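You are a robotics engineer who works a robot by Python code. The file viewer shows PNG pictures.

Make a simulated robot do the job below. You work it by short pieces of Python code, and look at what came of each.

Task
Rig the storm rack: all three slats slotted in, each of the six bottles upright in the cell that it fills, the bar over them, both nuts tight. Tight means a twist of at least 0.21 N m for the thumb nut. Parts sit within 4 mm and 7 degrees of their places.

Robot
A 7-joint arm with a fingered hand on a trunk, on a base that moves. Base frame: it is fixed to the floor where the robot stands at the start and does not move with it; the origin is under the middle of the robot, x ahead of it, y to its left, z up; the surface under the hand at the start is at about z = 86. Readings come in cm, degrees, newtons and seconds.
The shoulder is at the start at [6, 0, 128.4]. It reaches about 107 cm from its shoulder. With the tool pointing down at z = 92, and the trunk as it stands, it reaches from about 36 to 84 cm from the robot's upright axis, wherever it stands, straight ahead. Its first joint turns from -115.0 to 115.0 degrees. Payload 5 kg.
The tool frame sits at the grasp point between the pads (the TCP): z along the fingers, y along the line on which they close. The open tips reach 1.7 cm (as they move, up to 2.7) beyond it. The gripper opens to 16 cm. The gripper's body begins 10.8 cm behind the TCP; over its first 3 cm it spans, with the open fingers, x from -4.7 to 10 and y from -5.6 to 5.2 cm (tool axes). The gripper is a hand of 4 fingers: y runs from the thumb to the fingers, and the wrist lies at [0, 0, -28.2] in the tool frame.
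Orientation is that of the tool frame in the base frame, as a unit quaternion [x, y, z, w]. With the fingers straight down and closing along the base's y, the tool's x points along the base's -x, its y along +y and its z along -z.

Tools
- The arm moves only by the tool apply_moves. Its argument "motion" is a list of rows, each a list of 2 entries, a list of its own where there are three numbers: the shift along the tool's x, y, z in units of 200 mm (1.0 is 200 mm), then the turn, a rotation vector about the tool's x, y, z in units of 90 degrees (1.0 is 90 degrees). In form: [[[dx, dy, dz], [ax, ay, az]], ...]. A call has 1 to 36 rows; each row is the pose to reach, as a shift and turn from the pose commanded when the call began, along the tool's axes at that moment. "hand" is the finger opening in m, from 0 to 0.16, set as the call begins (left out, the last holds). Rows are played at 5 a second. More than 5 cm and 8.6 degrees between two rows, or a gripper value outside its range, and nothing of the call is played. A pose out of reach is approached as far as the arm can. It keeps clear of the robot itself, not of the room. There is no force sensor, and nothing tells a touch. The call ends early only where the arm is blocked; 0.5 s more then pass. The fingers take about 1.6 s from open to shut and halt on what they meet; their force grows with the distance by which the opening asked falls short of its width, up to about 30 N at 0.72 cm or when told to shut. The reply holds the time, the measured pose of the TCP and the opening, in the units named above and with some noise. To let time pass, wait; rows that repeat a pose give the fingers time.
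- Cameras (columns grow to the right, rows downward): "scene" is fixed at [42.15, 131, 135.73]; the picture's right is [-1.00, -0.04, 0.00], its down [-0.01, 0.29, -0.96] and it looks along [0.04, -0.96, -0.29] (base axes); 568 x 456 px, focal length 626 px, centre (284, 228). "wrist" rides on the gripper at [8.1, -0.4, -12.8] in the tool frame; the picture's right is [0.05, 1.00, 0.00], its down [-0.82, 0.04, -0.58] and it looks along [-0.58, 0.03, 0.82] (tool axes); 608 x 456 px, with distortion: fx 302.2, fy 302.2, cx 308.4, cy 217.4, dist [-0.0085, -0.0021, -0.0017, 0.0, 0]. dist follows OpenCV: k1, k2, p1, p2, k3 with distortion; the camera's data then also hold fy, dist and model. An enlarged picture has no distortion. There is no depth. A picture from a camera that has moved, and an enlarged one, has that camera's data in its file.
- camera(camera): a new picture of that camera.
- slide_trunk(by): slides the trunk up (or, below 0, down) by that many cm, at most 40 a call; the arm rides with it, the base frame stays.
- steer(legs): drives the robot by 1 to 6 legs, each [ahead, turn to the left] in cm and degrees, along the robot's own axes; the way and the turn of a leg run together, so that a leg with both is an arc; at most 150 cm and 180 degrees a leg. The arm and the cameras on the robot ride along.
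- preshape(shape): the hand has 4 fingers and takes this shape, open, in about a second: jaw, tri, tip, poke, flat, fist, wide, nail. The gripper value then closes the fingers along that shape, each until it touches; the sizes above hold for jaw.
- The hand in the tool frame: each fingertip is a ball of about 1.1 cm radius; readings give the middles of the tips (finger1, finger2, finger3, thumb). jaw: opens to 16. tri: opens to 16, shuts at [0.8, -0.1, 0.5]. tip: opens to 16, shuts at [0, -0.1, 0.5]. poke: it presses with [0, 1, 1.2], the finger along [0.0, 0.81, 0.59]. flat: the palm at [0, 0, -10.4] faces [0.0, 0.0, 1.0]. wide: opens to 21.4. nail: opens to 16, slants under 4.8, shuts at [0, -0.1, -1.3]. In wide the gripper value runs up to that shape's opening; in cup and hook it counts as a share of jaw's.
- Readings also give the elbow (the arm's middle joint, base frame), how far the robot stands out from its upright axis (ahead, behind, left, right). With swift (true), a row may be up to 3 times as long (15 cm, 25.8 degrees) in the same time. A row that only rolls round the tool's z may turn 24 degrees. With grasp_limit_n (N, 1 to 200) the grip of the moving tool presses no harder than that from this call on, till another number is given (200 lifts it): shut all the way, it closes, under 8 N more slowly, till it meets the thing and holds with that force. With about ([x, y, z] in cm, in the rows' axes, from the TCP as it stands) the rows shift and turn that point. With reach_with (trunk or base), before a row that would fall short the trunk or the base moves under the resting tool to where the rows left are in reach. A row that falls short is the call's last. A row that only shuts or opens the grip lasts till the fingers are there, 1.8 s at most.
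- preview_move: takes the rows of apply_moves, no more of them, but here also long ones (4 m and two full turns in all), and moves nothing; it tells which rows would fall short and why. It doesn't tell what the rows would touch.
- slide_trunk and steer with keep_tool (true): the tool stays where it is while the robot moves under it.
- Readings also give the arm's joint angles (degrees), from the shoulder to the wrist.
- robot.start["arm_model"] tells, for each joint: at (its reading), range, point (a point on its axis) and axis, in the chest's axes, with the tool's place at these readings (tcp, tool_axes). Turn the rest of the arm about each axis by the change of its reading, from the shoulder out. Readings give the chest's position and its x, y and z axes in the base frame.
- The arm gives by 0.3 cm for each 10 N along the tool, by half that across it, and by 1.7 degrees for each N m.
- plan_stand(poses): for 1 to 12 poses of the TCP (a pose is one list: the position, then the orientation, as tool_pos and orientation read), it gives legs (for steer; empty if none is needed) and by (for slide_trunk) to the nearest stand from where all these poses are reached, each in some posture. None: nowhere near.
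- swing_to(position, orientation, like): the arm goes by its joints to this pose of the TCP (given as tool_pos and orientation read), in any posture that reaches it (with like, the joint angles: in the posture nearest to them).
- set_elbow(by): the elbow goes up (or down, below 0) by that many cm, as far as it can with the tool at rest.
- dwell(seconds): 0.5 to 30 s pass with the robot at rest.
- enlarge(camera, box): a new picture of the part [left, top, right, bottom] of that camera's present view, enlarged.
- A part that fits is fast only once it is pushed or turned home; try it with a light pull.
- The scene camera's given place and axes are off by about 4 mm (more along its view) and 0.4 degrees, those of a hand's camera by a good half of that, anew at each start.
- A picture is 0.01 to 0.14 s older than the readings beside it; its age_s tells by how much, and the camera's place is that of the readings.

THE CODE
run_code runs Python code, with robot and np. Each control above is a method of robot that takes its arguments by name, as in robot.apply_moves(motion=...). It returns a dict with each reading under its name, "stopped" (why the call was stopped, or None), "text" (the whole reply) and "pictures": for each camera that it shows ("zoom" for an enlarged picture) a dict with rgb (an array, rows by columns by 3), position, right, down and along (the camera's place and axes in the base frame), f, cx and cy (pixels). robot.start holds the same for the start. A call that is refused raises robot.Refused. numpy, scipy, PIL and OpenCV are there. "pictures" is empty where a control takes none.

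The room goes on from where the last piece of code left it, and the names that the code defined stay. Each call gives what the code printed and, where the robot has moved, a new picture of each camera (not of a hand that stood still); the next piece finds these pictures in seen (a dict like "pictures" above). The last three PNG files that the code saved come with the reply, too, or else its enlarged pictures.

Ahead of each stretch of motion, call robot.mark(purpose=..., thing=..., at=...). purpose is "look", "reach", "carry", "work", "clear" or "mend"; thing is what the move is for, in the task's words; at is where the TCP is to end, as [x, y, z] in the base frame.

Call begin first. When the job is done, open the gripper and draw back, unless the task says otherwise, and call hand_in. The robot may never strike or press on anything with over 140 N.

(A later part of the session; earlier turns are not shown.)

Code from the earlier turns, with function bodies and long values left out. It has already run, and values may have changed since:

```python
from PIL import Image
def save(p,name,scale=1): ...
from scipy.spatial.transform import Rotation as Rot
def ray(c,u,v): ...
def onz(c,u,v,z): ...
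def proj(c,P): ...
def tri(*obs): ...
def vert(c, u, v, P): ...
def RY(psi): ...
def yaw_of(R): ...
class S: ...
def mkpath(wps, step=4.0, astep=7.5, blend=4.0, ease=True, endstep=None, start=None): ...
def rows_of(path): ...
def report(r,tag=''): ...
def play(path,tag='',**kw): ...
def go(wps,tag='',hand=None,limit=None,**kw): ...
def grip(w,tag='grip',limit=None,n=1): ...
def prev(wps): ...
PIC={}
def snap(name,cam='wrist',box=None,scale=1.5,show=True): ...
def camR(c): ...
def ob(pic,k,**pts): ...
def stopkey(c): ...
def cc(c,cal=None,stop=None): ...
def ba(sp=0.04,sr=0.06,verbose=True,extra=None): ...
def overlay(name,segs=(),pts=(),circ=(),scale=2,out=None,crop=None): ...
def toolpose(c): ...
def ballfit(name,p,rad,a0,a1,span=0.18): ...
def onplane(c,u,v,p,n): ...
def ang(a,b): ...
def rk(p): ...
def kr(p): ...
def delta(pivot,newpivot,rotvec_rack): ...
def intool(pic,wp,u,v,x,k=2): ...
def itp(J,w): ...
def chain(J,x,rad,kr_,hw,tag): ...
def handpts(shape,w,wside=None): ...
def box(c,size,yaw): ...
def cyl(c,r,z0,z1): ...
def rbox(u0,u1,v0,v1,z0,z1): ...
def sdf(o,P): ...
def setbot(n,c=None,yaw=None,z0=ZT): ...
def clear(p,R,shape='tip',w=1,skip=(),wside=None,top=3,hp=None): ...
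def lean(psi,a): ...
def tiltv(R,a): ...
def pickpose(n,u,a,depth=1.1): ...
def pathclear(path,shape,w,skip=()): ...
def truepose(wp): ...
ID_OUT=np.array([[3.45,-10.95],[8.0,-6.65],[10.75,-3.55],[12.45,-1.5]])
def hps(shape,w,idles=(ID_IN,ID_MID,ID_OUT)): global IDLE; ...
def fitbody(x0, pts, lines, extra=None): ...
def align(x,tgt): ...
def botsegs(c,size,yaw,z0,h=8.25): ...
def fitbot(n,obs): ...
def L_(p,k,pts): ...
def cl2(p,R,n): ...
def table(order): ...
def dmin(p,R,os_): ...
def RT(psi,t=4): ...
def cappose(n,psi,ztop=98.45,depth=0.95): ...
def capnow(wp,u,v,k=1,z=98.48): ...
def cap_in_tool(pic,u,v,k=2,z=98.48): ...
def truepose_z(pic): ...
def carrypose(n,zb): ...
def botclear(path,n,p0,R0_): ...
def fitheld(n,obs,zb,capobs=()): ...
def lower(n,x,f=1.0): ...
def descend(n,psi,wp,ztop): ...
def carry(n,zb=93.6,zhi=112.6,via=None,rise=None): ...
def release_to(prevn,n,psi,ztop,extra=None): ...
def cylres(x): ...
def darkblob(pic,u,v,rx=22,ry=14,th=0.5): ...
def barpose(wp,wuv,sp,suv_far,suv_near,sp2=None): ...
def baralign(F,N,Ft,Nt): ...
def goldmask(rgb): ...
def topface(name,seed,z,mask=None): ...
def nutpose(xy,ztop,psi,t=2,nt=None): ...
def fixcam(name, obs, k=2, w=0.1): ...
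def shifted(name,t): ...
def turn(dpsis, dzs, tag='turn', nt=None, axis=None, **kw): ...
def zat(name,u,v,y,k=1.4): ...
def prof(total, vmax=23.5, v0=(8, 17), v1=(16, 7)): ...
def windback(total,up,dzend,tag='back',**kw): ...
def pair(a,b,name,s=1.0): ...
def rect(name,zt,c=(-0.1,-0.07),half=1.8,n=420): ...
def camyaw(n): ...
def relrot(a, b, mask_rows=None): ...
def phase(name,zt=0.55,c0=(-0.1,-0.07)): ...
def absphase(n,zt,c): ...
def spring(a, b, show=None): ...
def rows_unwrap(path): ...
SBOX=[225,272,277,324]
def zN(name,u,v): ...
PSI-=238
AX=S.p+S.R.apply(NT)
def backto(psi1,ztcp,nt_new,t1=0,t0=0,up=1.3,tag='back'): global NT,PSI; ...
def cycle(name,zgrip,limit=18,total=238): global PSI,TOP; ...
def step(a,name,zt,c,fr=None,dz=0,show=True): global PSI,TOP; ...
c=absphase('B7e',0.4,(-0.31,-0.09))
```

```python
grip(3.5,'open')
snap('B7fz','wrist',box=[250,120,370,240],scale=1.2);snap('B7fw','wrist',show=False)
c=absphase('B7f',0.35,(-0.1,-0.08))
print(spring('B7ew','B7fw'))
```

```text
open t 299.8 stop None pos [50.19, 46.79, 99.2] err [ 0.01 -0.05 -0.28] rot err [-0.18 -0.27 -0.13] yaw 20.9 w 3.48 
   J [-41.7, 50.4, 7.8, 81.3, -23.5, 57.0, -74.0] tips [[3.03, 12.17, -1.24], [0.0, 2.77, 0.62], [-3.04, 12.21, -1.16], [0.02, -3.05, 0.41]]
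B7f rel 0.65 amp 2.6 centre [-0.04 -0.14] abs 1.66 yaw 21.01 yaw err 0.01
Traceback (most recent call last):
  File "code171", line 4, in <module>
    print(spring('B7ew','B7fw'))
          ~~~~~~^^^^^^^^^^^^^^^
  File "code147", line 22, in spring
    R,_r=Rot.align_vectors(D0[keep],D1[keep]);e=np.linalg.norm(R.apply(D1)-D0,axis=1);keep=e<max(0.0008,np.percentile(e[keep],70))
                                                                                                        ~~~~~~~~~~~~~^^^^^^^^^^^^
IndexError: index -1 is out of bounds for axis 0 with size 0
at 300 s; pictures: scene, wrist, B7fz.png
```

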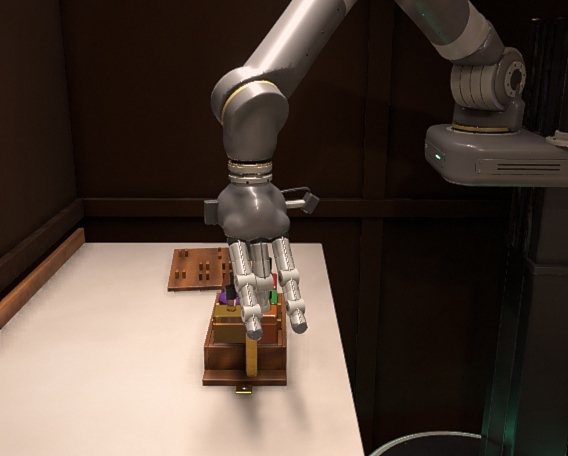

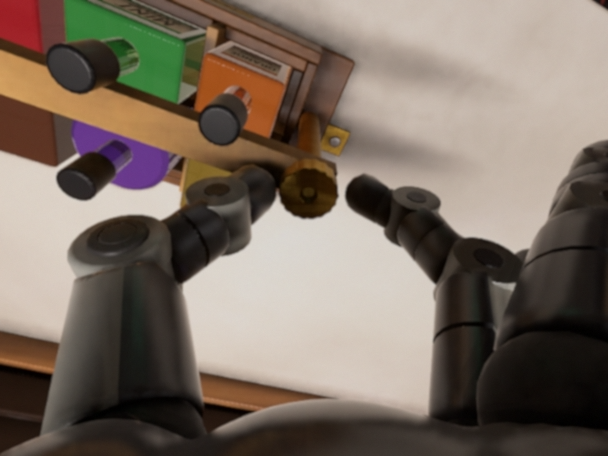

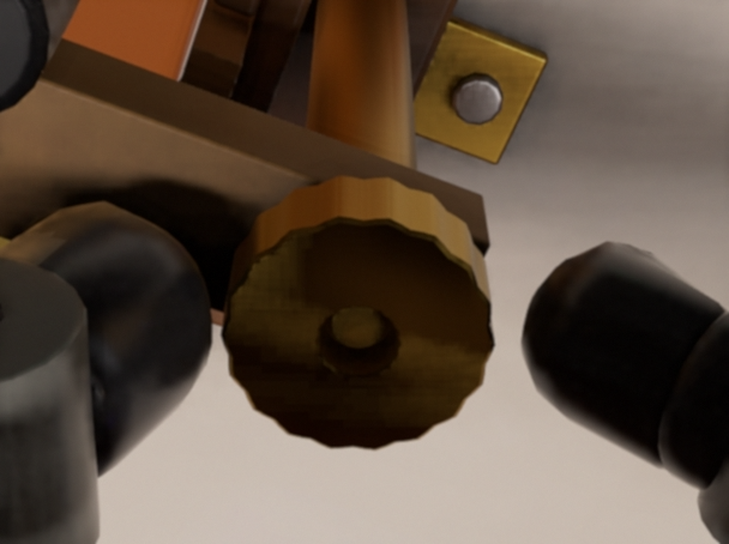

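```python
TOP=98.95
backto(118.0,TOP+0.5+0.24,np.array([-0.02,-0.09,0.5]),up=0.9)
grip(0,'squeeze',limit=26)
snap('B8az','wrist',box=[250,120,370,240],scale=1.2);c=absphase('B8a',0.5,(-0.05,-0.08))
snap('B8as','scene',box=SBOX,scale=1.4)
print(toolpose('B8az')[0])
```

```text
back t 301.9 stop None pos [50.2, 46.66, 99.46] err [ 0.03 -0.06 -0.23] rot err [-0.16 -0.04 -0.1 ] yaw 117.9 w 3.52 
   J [-29.5, 53.1, 26.7, 81.5, -43.8, 60.7, -160.2] tips [[3.02, 12.46, -1.52], [0.0, 2.77, 0.62], [-3.02, 11.62, -0.73], [0.02, -3.05, 0.41]]
squeeze t 303.2 stop None pos [50.21, 46.63, 99.44] err [ 0.04 -0.09 -0.25] rot err [-0.16 -0.04 -0.26] yaw 117.7 w 2.55 
   J [-29.5, 53.0, 26.6, 81.6, -43.7, 60.5, -159.8] tips [[2.94, 11.22, -0.35], [0.01, 2.13, 0.53], [-3.04, 10.97, -0.22], [0.03, -2.53, 0.3]]
B8a rel 4.42 amp 2.77 centre [-0.05 -0.09] abs 2.11 yaw 117.69 yaw err -0.31
[50.19 46.67 99.41]
at 303 s; pictures: scene, wrist, B8az.png, B8as.png
```

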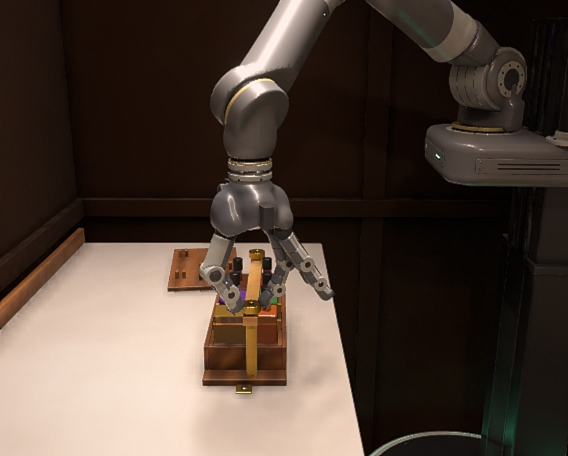

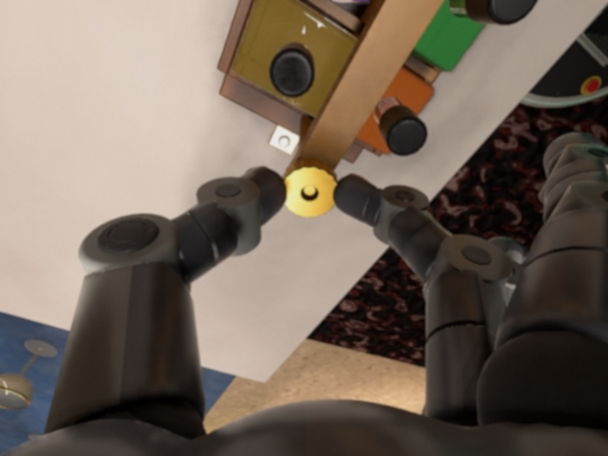

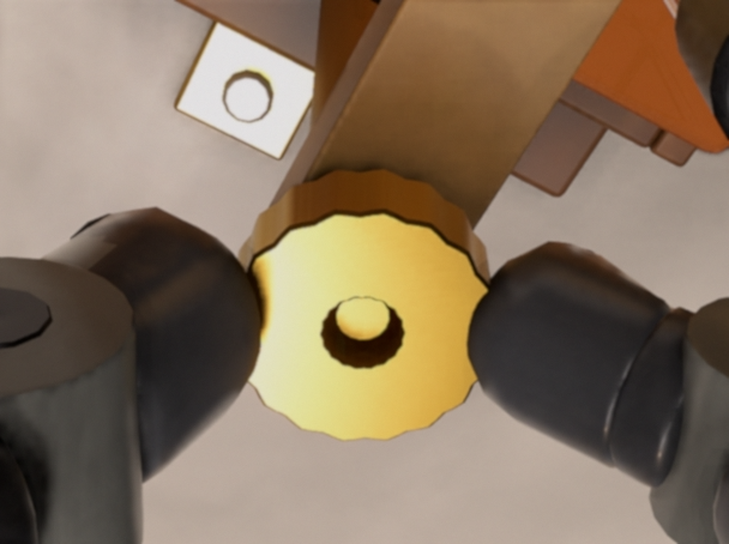

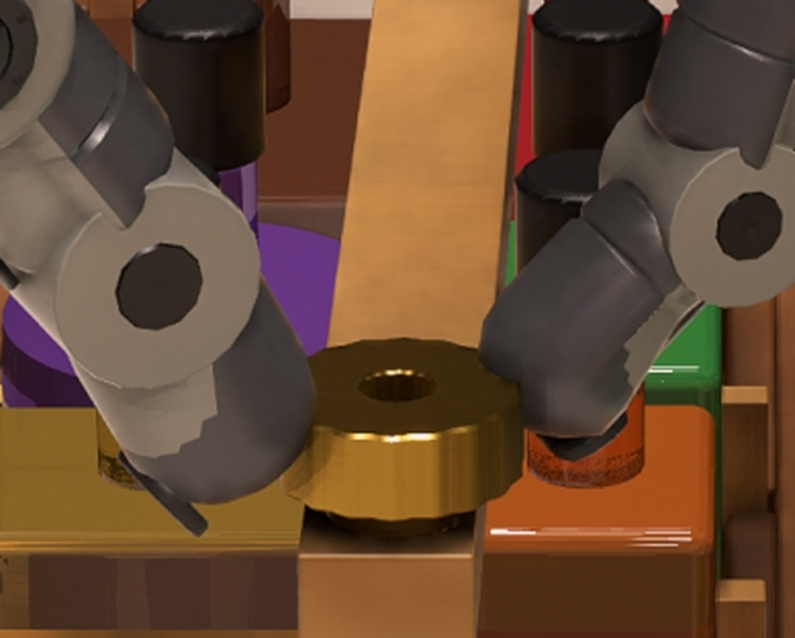

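```python
c=step(17,'B8b',0.5,c,dz=-0.15)
```

```text
B8b t 304.3 stop None pos [50.24, 46.66, 99.6] err [ 0.09 -0.09  0.07] rot err [ 0.02 -0.16  0.03] yaw 101.0 w 2.48 
   J [-31.2, 52.4, 23.9, 81.5, -40.6, 59.8, -144.9] tips [[2.99, 9.51, 0.39], [0.01, 2.13, 0.53], [-3.01, 9.69, 0.43], [0.06, -2.32, 0.25]]
B8b rel 19.96 amp 2.6 centre [ 0.1  -0.09] abs 1.13 yaw 101.17 yaw err 0.17
at 304 s; pictures: scene, wrist, B8bz.png, B8bs.png
```

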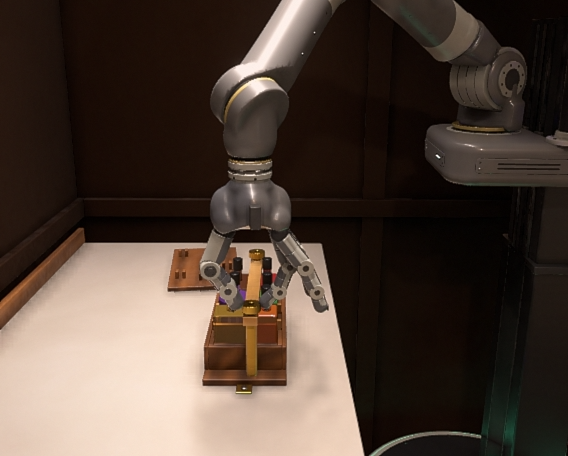

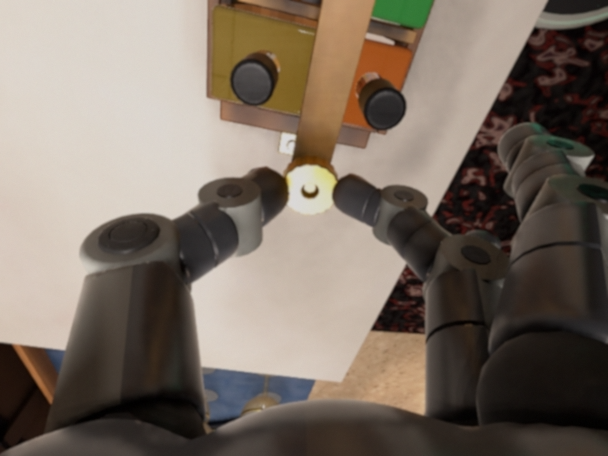

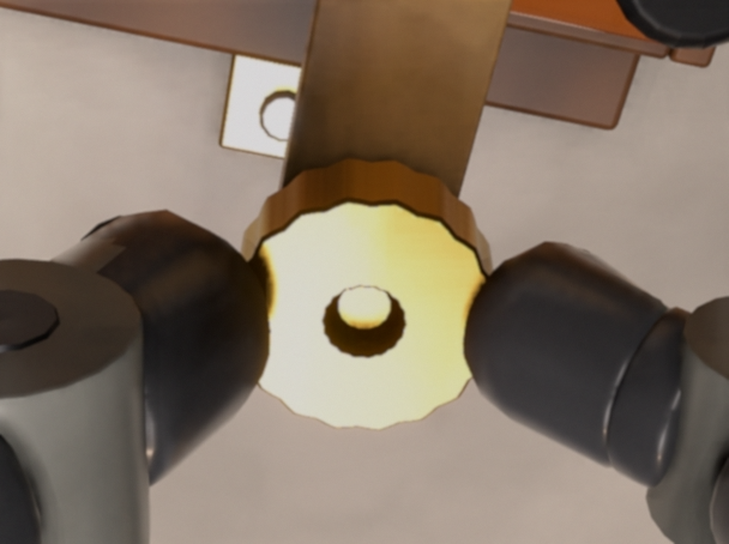

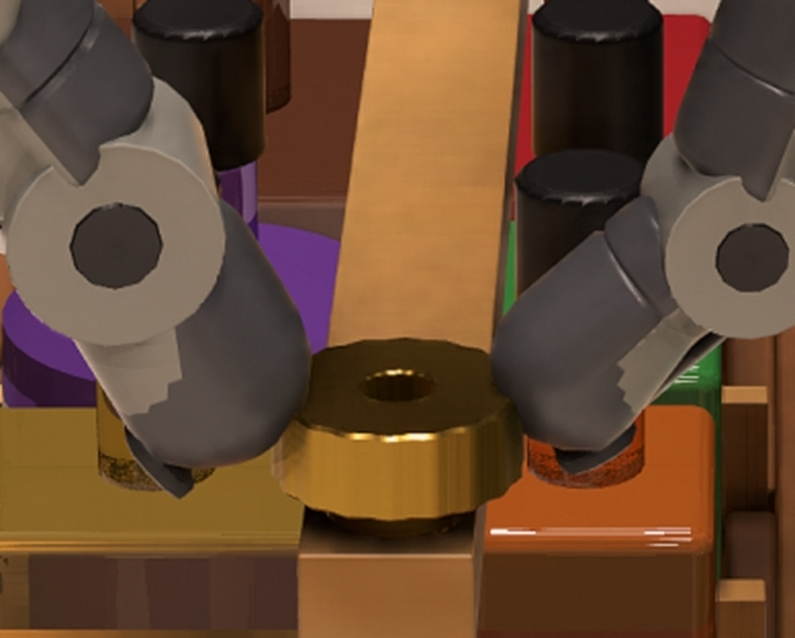

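```python
p0=S.p.copy();R=S.R
play([(p0,R),(p0,R),(p0+[0,0,-0.1],R),(p0+[0,0,-0.17],R)],'reseat',hand=3.4)
grip(0,'squeeze',limit=200)
snap('B9az','wrist',box=[250,120,370,240],scale=1.2);c=absphase('B9a',0.2,(-0.05,-0.08))
snap('B9as','scene',box=SBOX,scale=1.4)
print(toolpose('B9az')[0],PSI)
```

```text
reseat t 306.2 stop None pos [50.19, 46.68, 99.24] err [ 0.04 -0.07 -0.12] rot err [-0.07 -0.09 -0.2 ] yaw 100.8 w 3.45 
   J [-31.3, 52.8, 23.9, 81.3, -40.5, 59.7, -144.6] tips [[3.08, 12.39, -1.38], [-0.04, 2.67, 0.6], [-3.02, 12.07, -1.12], [0.01, -2.95, 0.44]]
squeeze t 307.1 stop None pos [50.16, 46.67, 99.19] err [ 0.01 -0.08 -0.17] rot err [-0.09  0.07 -0.13] yaw 100.9 w 2.58 
   J [-31.3, 52.8, 23.9, 81.4, -40.6, 59.7, -144.6] tips [[3.0, 12.09, -1.12], [0.01, 2.09, 0.6], [-3.02, 12.07, -1.12], [-0.03, -2.53, 0.3]]
B9a rel 0.67 amp 2.63 centre [ 0.07 -0.1 ] abs 1.66 yaw 100.99 yaw err -0.01
[50.28 46.8  99.18] 101.0
at 307 s; pictures: scene, wrist, B9az.png, B9as.png
```

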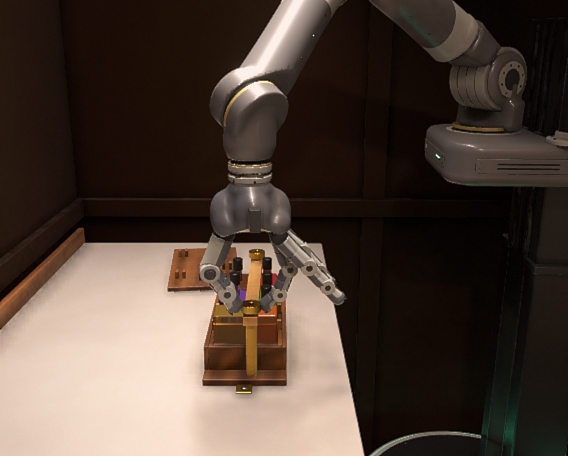

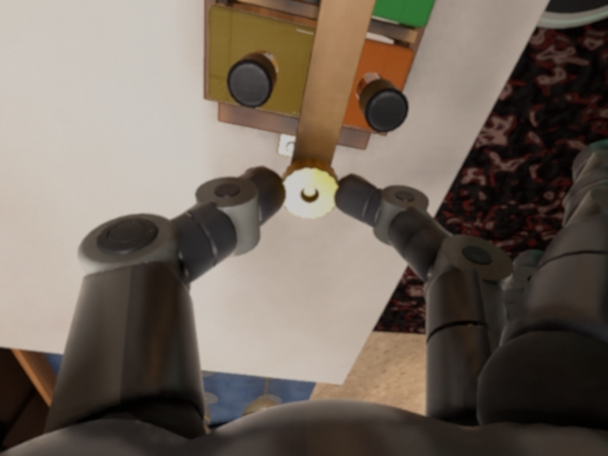

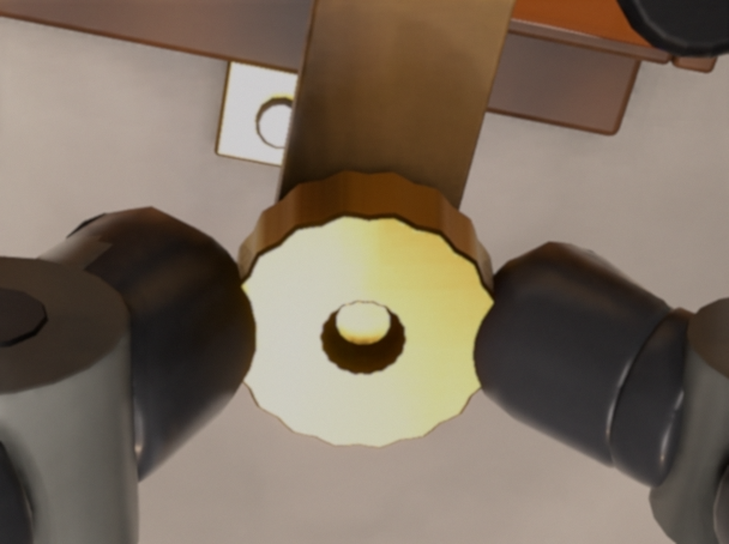

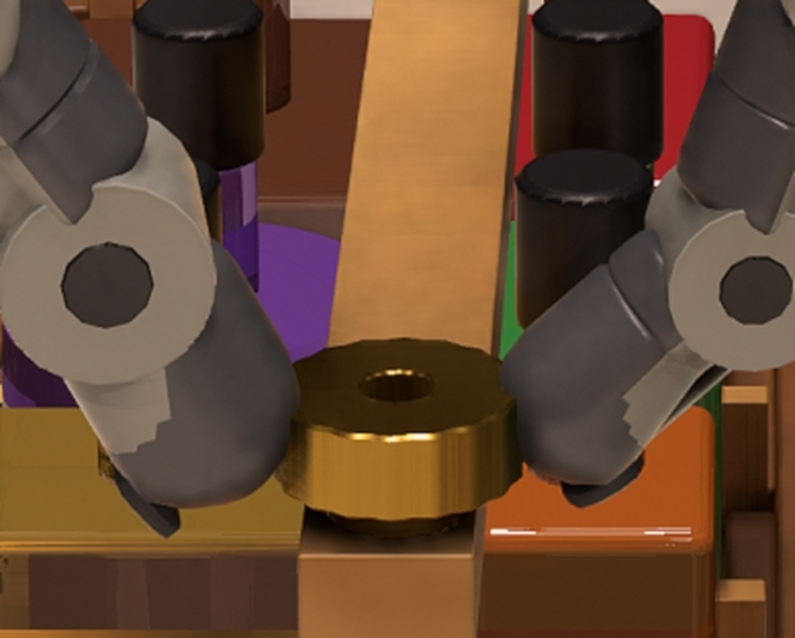

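```python
def nip(a,name,zt,c,dy=0,fr=(0.15,0.45,0.8,1.0)):
    global PSI
    path=[];ax=np.array([AX[0],AX[1],S.p[2]])
    for f in fr:
        Rz=Rot.from_euler('z',-a*f,degrees=True);R=Rz*S.R
        path.append((ax+Rz.apply(S.p-ax)+R.apply([0,dy,0]),R))
    play(path,name);PSI-=a
    snap(name+'z','wrist',box=[250,120,370,240],scale=1.2)
    snap(name+'w','wrist',show=False)
    snap(name+'s','scene',box=SBOX,scale=1.4)
    return absphase(name,zt,c)
c=nip(14,'B9b',0.2,c,dy=0.25)
```

```text
B9b t 308.4 stop None pos [50.11, 46.76, 99.21] err [ 0.22 -0.02 -0.15] rot err [0.17 0.16 0.89] yaw 87.9 w 2.59 
   J [-33.1, 52.0, 20.8, 81.5, -36.9, 58.7, -133.5] tips [[2.88, 9.57, 0.42], [0.04, 2.13, 0.52], [-3.11, 10.35, 0.09], [-0.03, -2.53, 0.3]]
B9b rel 6.54 amp 2.64 centre [ 0.08 -0.12] abs 14.59 yaw 88.05 yaw err 1.05
at 308 s; pictures: scene, wrist, B9bz.png, B9bs.png
```

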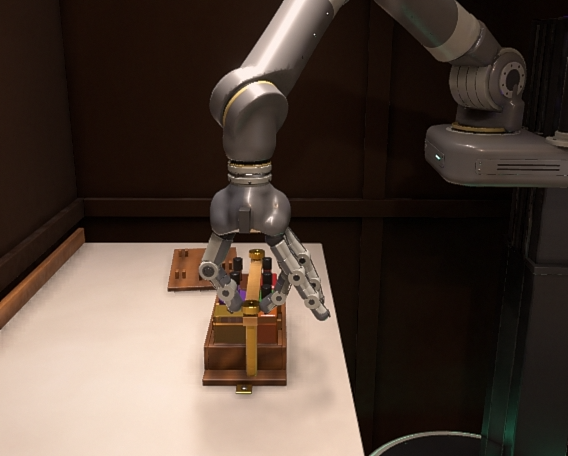

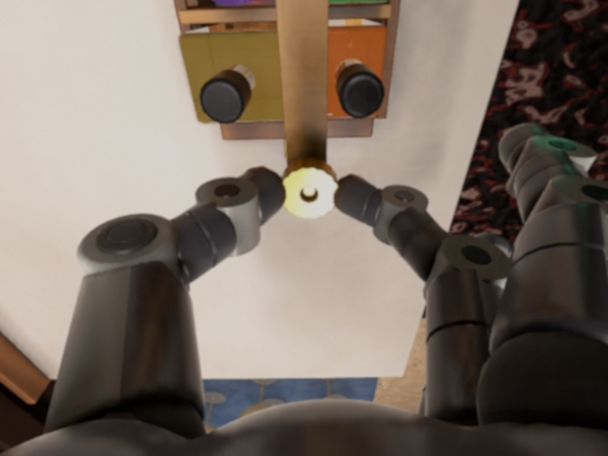

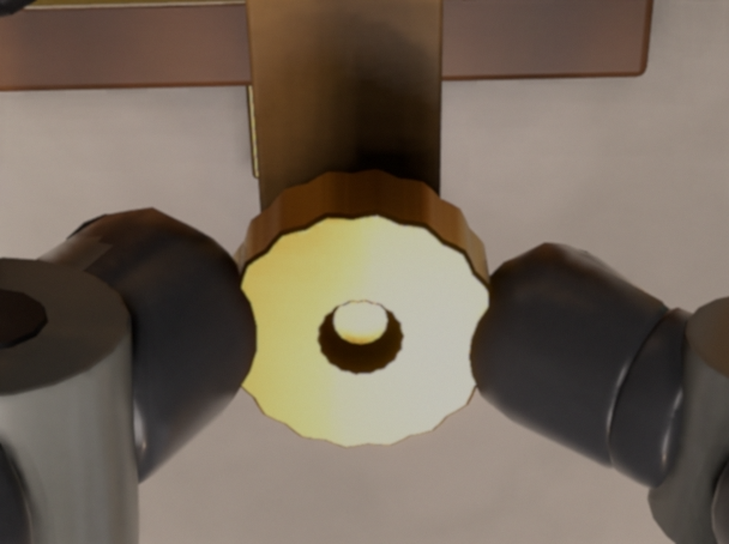

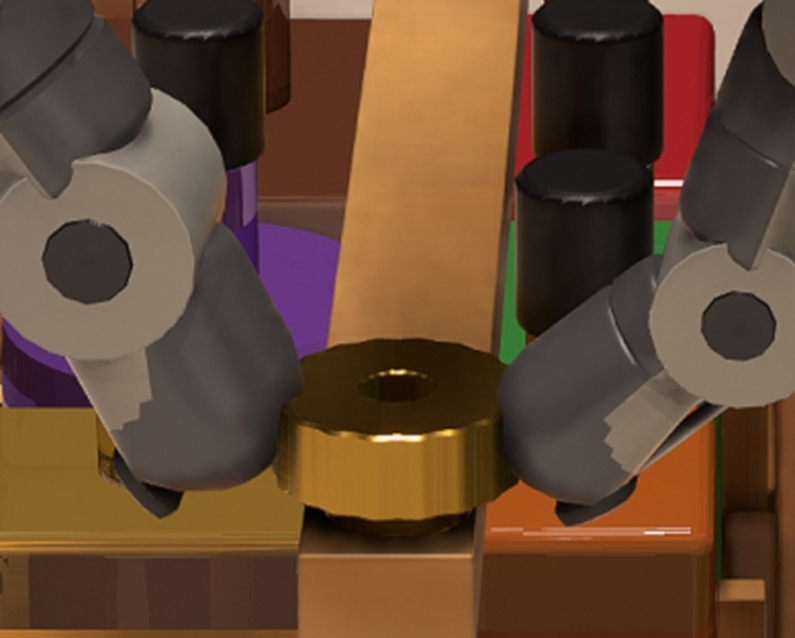

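```python
robot.mark(purpose='clear',thing='second thumb nut',at=[45.0,46.0,112.0])
grip(4.2,'open')
snap('B9cz','wrist',box=[250,120,370,240],scale=1.2);snap('B9cw','wrist',show=False)
c=absphase('B9c',0.2,(0.05,-0.2))
snap('B9cs','scene',box=SBOX,scale=1.4)
```

```text
open t 309.9 stop None pos [49.95, 46.76, 99.15] err [ 0.06 -0.02 -0.21] rot err [0.09 0.24 0.  ] yaw 87.0 w 4.33 
   J [-33.2, 51.9, 20.6, 81.9, -36.6, 58.6, -132.5] tips [[3.03, 12.27, -1.22], [-0.09, 3.06, 0.53], [-3.03, 11.96, -1.14], [0.03, -3.39, 0.41]]
B9c rel 8.28 amp 2.71 centre [-0.03 -0.33] abs 15.24 yaw 86.96 yaw err -0.04
at 310 s; pictures: scene, wrist, B9cz.png, B9cs.png
```

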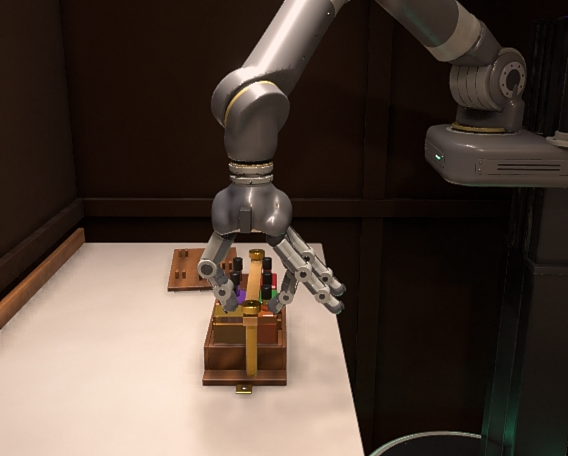

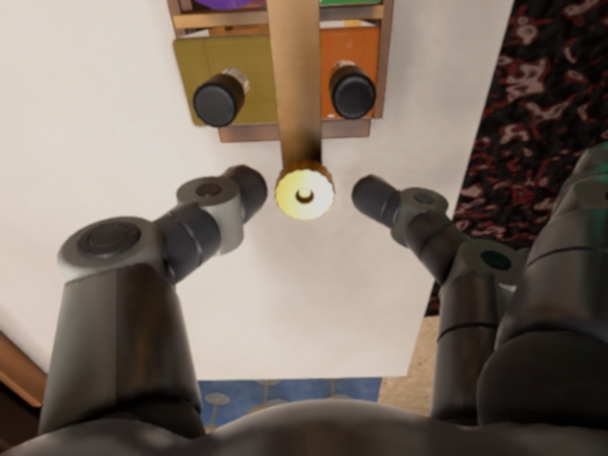

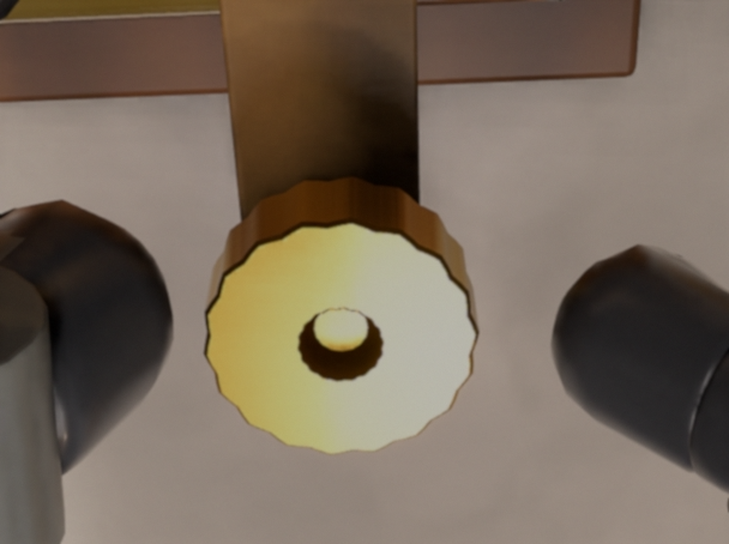

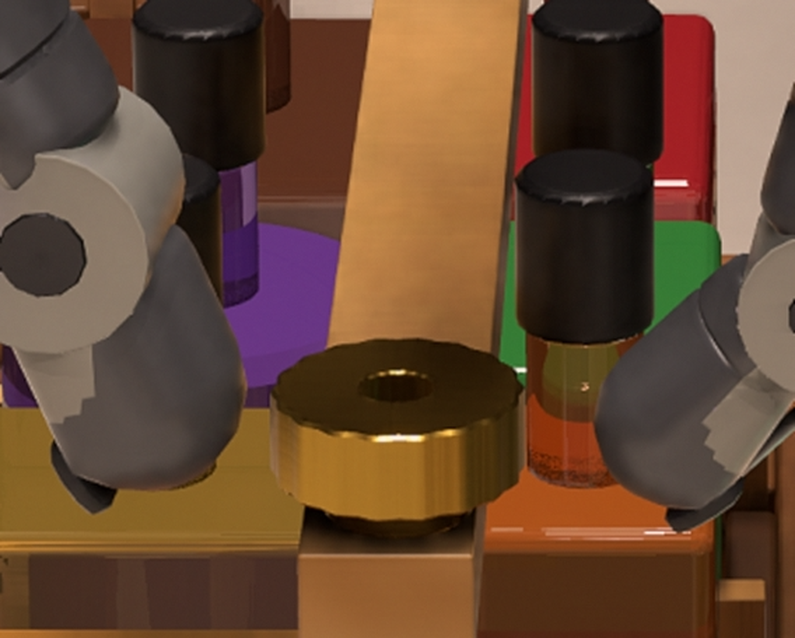

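```python
p0=S.p.copy()
end=np.array([41.0,36.0,116.0])
wps=[(p0+[0,0,7],S.R),(end,RY(2.5))]
path=mkpath(wps,blend=3)
print([clear(p,R,hp=hps('tip',w),top=1,skip=('postN',))[0] for (p,R),w in zip(path[:6],(6,8,10,12,14,16))])
robot.mark(purpose='clear',thing='second thumb nut',at=[float(x) for x in end])
play(path,'drawback',hand=16)
snap('fin_w','wrist',scale=1.6)
snap('fin_s','scene',box=[190,230,310,405],scale=1.5)
snap('fin_all','scene',scale=1.6)
```

```text
[(2.63, 'vanilla', 'Ttip'), (4.84, 'vanilla', 'Tnail'), (6.05, 'vanilla', 'Tnail'), (6.47, 'vanilla', 'Ttip'), (7.22, 'vanilla', 'Ttip'), (8.11, 'violet', 'Ttip')]
drawback t 313.4 stop None pos [40.93, 36.02, 115.55] err [-0.07  0.02 -0.45] rot err [ 0.23 -0.11  0.02] yaw 2.5 w 15.87 
   J [-37.7, 18.8, 9.5, 107.9, -20.6, 62.4, -60.4] tips [[3.02, 12.15, -1.27], [-0.03, 9.09, 0.71], [-3.0, 12.53, -1.52], [-0.05, -9.28, 0.37]]
at 313 s; pictures: scene, wrist, fin_w.png, fin_s.png, fin_all.png
```

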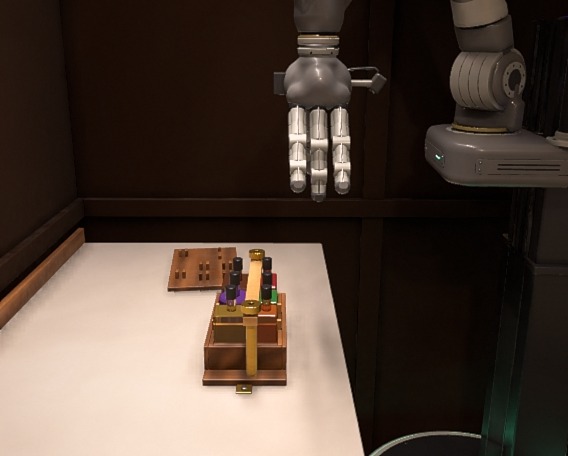

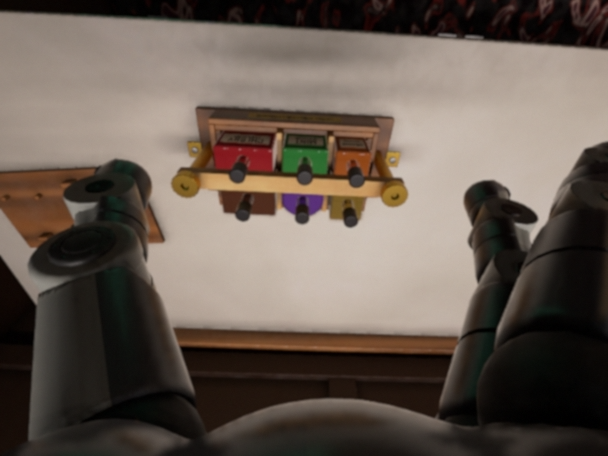

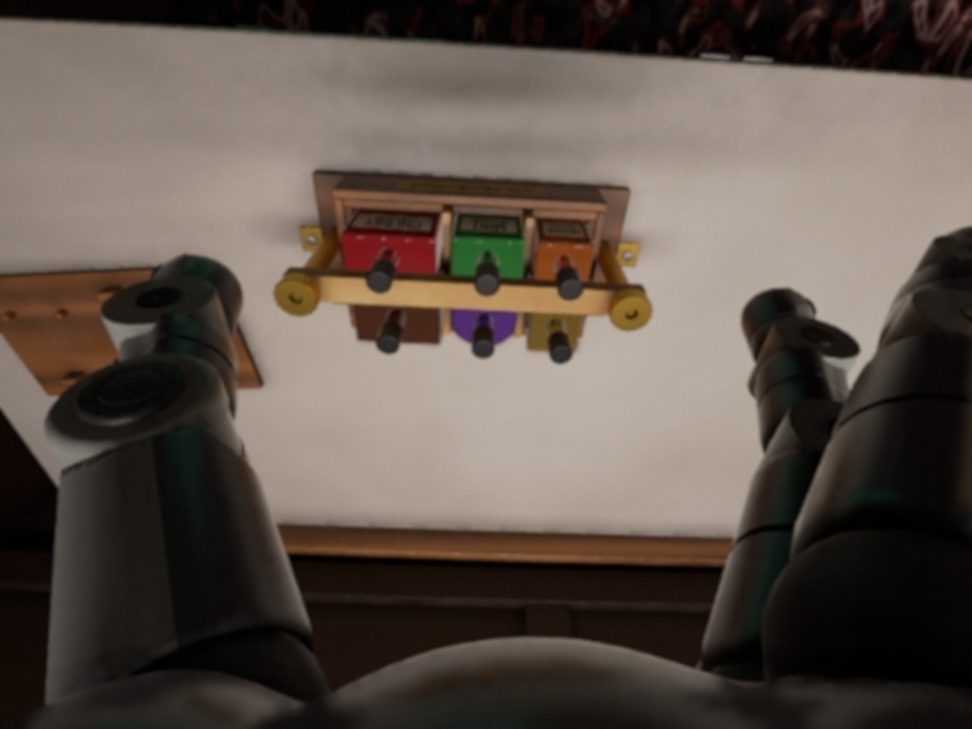

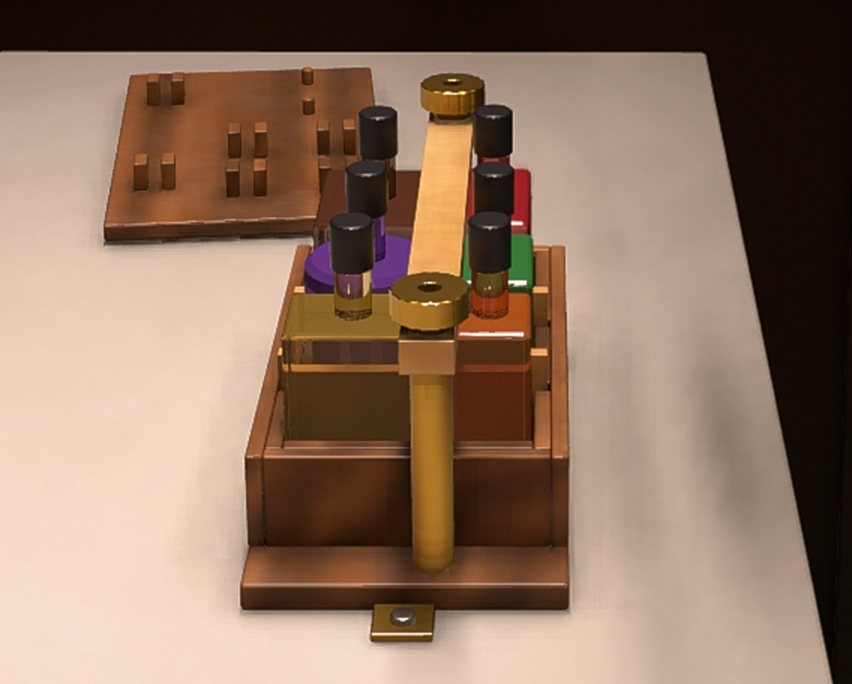

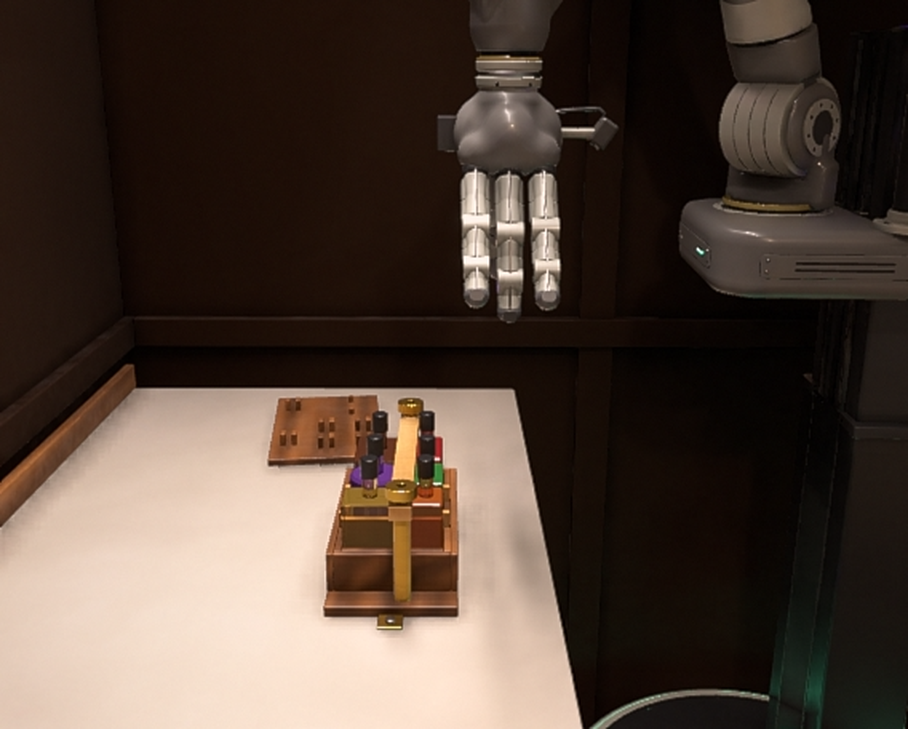

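```python
snap('fin_F','scene',box=[235,225,280,270],show=False)
a=PIC['pF26s']['rgb'][200:400,160:400];b=PIC['fin_F']['rgb'][200:400,160:400]
Image.fromarray(np.concatenate([a,b],1)).resize((1440,600),Image.LANCZOS).save('cmpF.png')
snap('fin_wz','wrist',box=[165,70,415,257],scale=2.0)
snap('fin_N','scene',box=[200,275,296,360],scale=1.6)
```

```text
at 313 s; pictures: cmpF.png, fin_wz.png, fin_N.png
```

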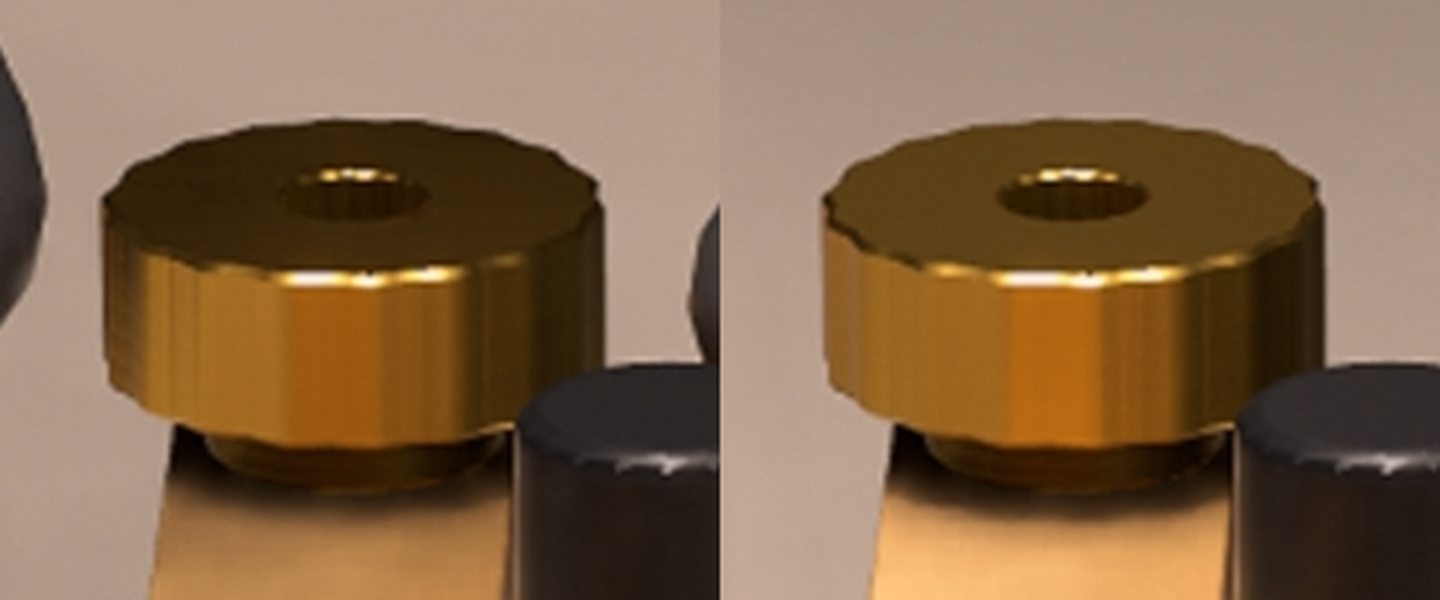

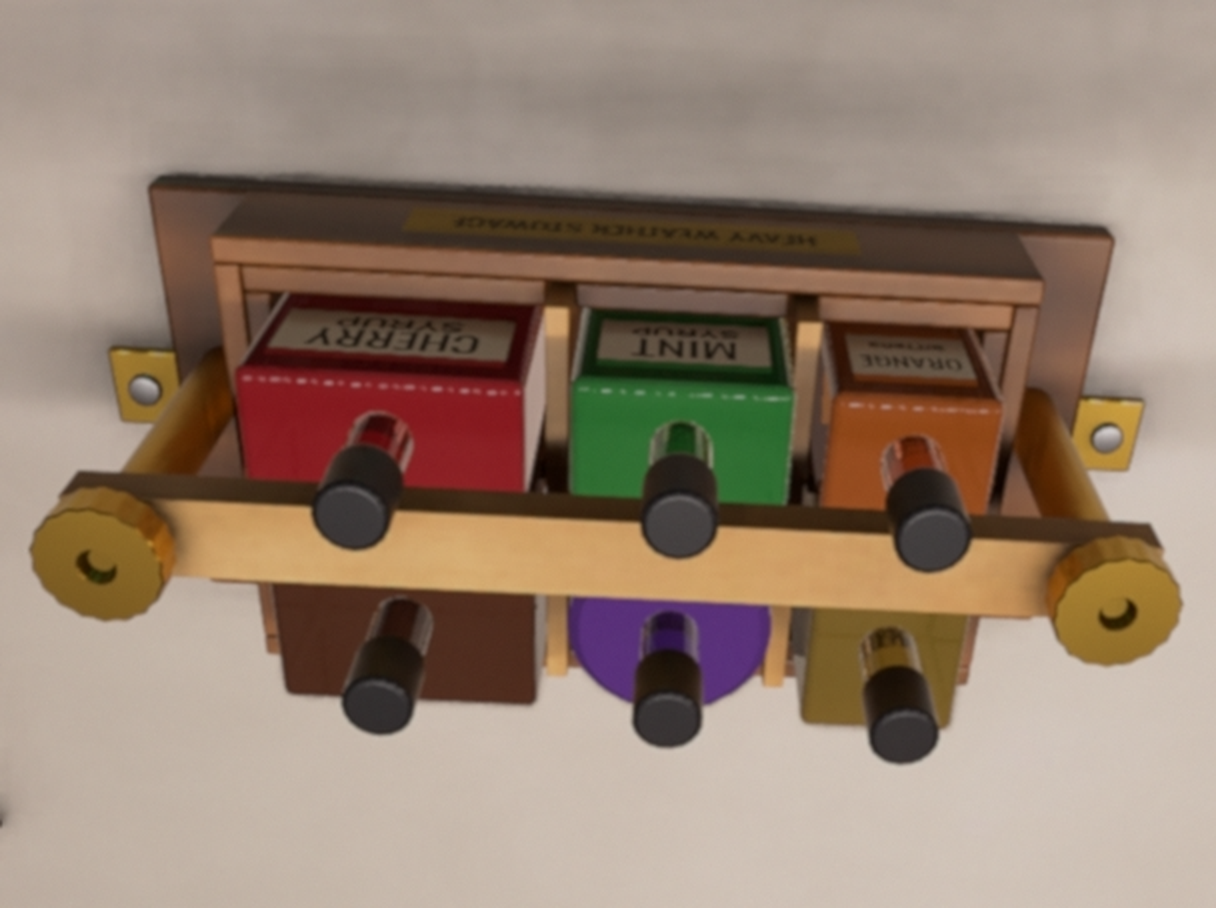

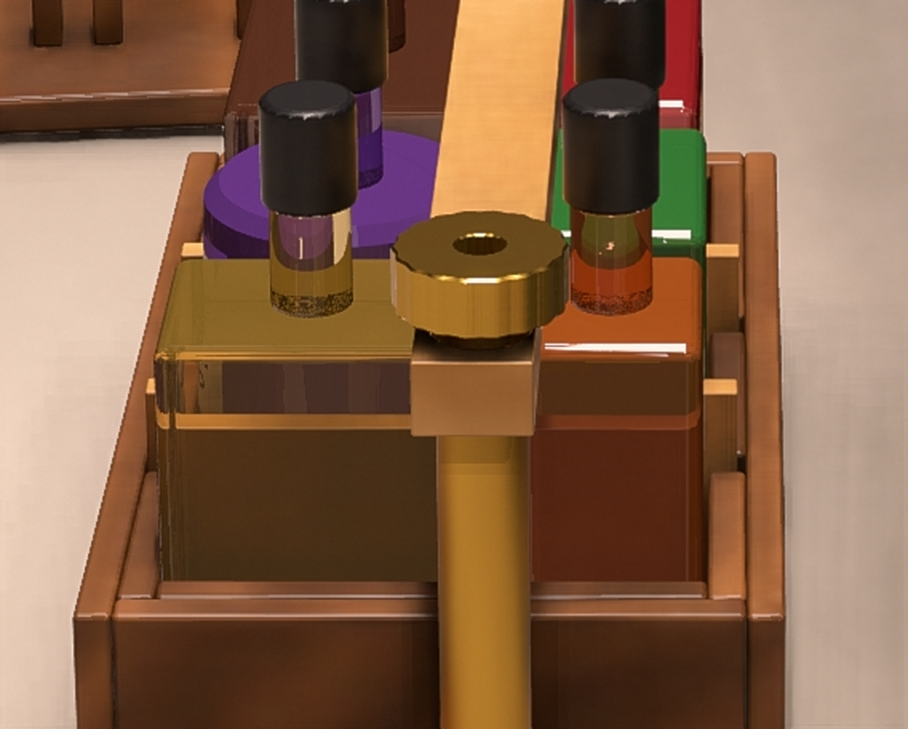

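```python
AX=np.array([51.24,23.03,0]);NT=np.array([-0.02,-0.09,0.25]);Rn=RT(102,0)
pn=AX-Rn.apply(NT);pn[2]=98.92+0.25+0.24
path=mkpath([(pn+[0,0,5.0],RT(99,0)),(pn,Rn)],blend=3,endstep=0.5)
print(len(path),[round(float(p[2]),1) for p,_ in path])
hW=hps('tip',8,idles=(ID_OUT,))
print([clear(p,R,hp=hW if i<len(path)-4 else hps('tip',4.2,idles=(ID_OUT,)),top=1,skip=('postF',))[0] for i,(p,R) in enumerate(path)][-8:])
robot.mark(purpose='reach',thing='first thumb nut',at=[float(x) for x in pn])
play(path,'toFar',hand=4.2);PSI=102.0
SBOX=[235,225,280,270]
snap('F1z','wrist',box=[250,120,370,240],scale=1.2);c=absphase('F1',0.25,(-0.02,-0.09))
snap('F1s','scene',box=SBOX,scale=1.4)
print(toolpose('F1z')[0])
```

```text
16 [115.5, 114.6, 113.7, 112.8, 112.0, 111.1, 110.2, 109.3, 108.4, 107.5, 106.6, 105.7, 104.8, 102.5, 100.4, 99.4]
[(7.5, 'coffee', 'Tnail'), (6.76, 'coffee', 'Tnail'), (6.17, 'coffee', 'Tnail'), (5.59, 'nutF', 'Ttip'), (4.23, 'nutF', 'F2nail'), (2.24, 'nutF', 'F2nail'), (0.83, 'nutF', 'Ttip'), (0.53, 'nutF', 'Ttip')]
toFar t 317.1 stop None pos [51.06, 22.97, 99.33] err [-0.1  -0.02 -0.08] rot err [-0.16 -0.02 -0.14] yaw 101.9 w 4.26 
   J [-10.7, 37.1, 19.7, 111.1, -31.4, 41.0, -158.5] tips [[2.95, 12.13, -1.17], [-0.02, 3.11, 0.56], [-3.01, 12.28, -1.28], [-0.01, -3.4, 0.36]]
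F1 rel 6.94 amp 2.66 centre [ 0.03 -0.14] abs 8.79 yaw 101.85 yaw err -0.15
[51.23 23.01 99.33]
at 317 s; pictures: scene, wrist, F1z.png, F1s.png
```

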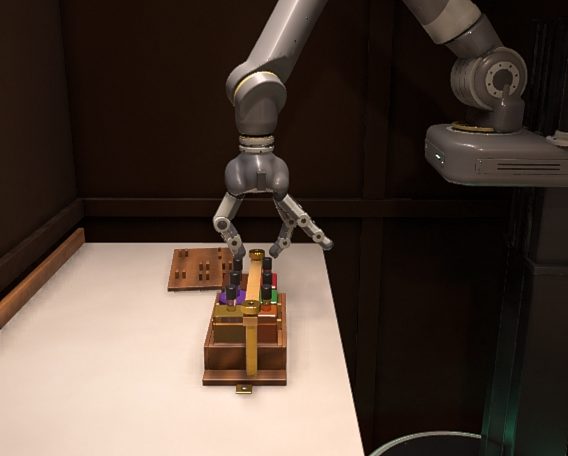

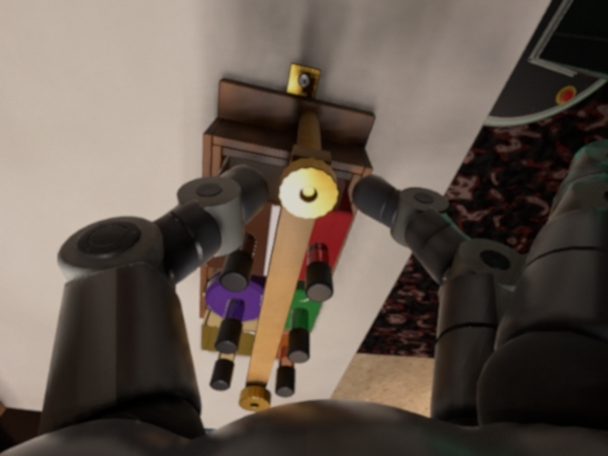

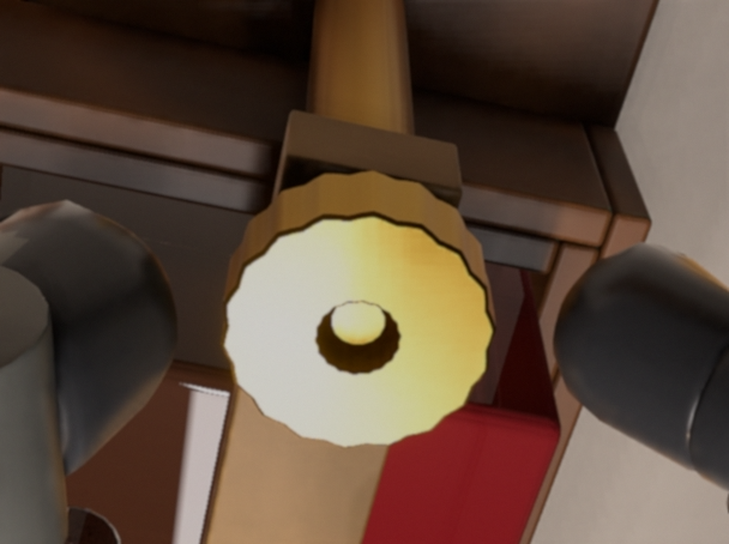

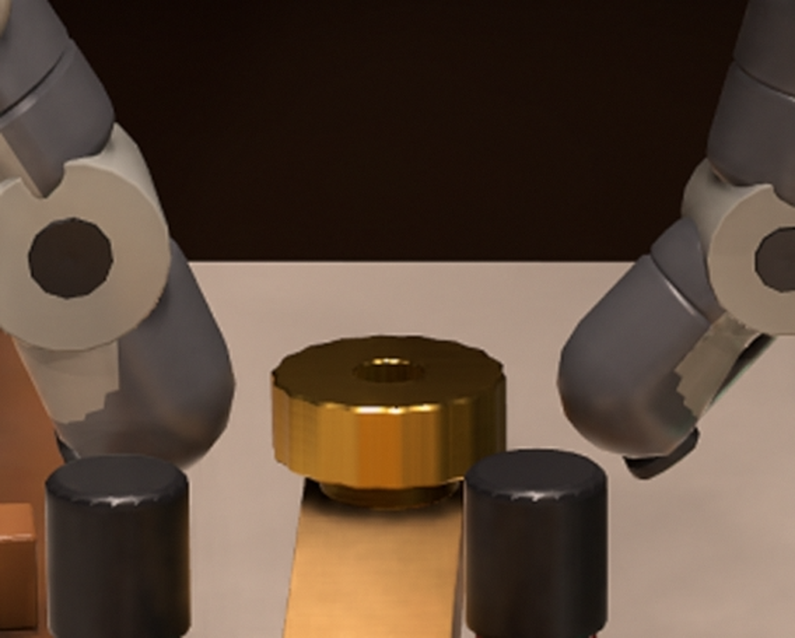

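```python
R=RT(108,0);p=AX-R.apply(NT);p[2]=S.p[2]-0.15
play([(p,R)],'seat');PSI=108.0
robot.mark(purpose='work',thing='first thumb nut',at=[float(x) for x in p])
grip(0,'squeeze',limit=200)
snap('F2z','wrist',box=[250,120,370,240],show=False);c=absphase('F2',0.25,c)
c=nip(14,'F3',0.25,c,dy=0.25)
```

```text
seat t 317.7 stop None pos [51.07, 22.95, 99.02] err [-0.09 -0.03 -0.24] rot err [-0.25  0.04 -0.18] yaw 107.8 w 4.26 
   J [-9.8, 37.6, 21.0, 111.1, -33.1, 41.1, -163.2] tips [[2.95, 12.04, -1.14], [-0.02, 3.11, 0.56], [-2.99, 12.2, -1.29], [-0.01, -3.4, 0.36]]
squeeze t 319.2 stop None pos [51.06, 22.93, 98.97] err [-0.1  -0.05 -0.29] rot err [-0.25  0.04 -0.18] yaw 107.8 w 2.61 
   J [-9.8, 37.6, 20.9, 111.0, -33.1, 41.1, -163.2] tips [[3.0, 11.2, -0.34], [0.0, 2.05, 0.49], [-2.98, 11.42, -0.52], [-0.05, -2.51, 0.3]]
F2 rel 0.93 amp 2.83 centre [-0.08 -0.13] abs 8.92 yaw 107.99 yaw err -0.01
F3 t 320.3 stop None pos [51.07, 23.24, 99.05] err [ 0.17  0.25 -0.21] rot err [ 0.01 -0.32  1.03] yaw 95.0 w 2.57 
   J [-12.1, 37.0, 18.4, 111.3, -30.2, 40.0, -151.7] tips [[3.04, 9.84, 0.44], [0.03, 2.04, 0.48], [-3.06, 9.96, 0.31], [-0.02, -2.53, 0.32]]
F3 rel 3.25 amp 1.9 centre [-0.04 -0.01] abs 18.19 yaw 94.94 yaw err 0.94
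at 320 s; pictures: scene, wrist, F3z.png, F3s.png
```

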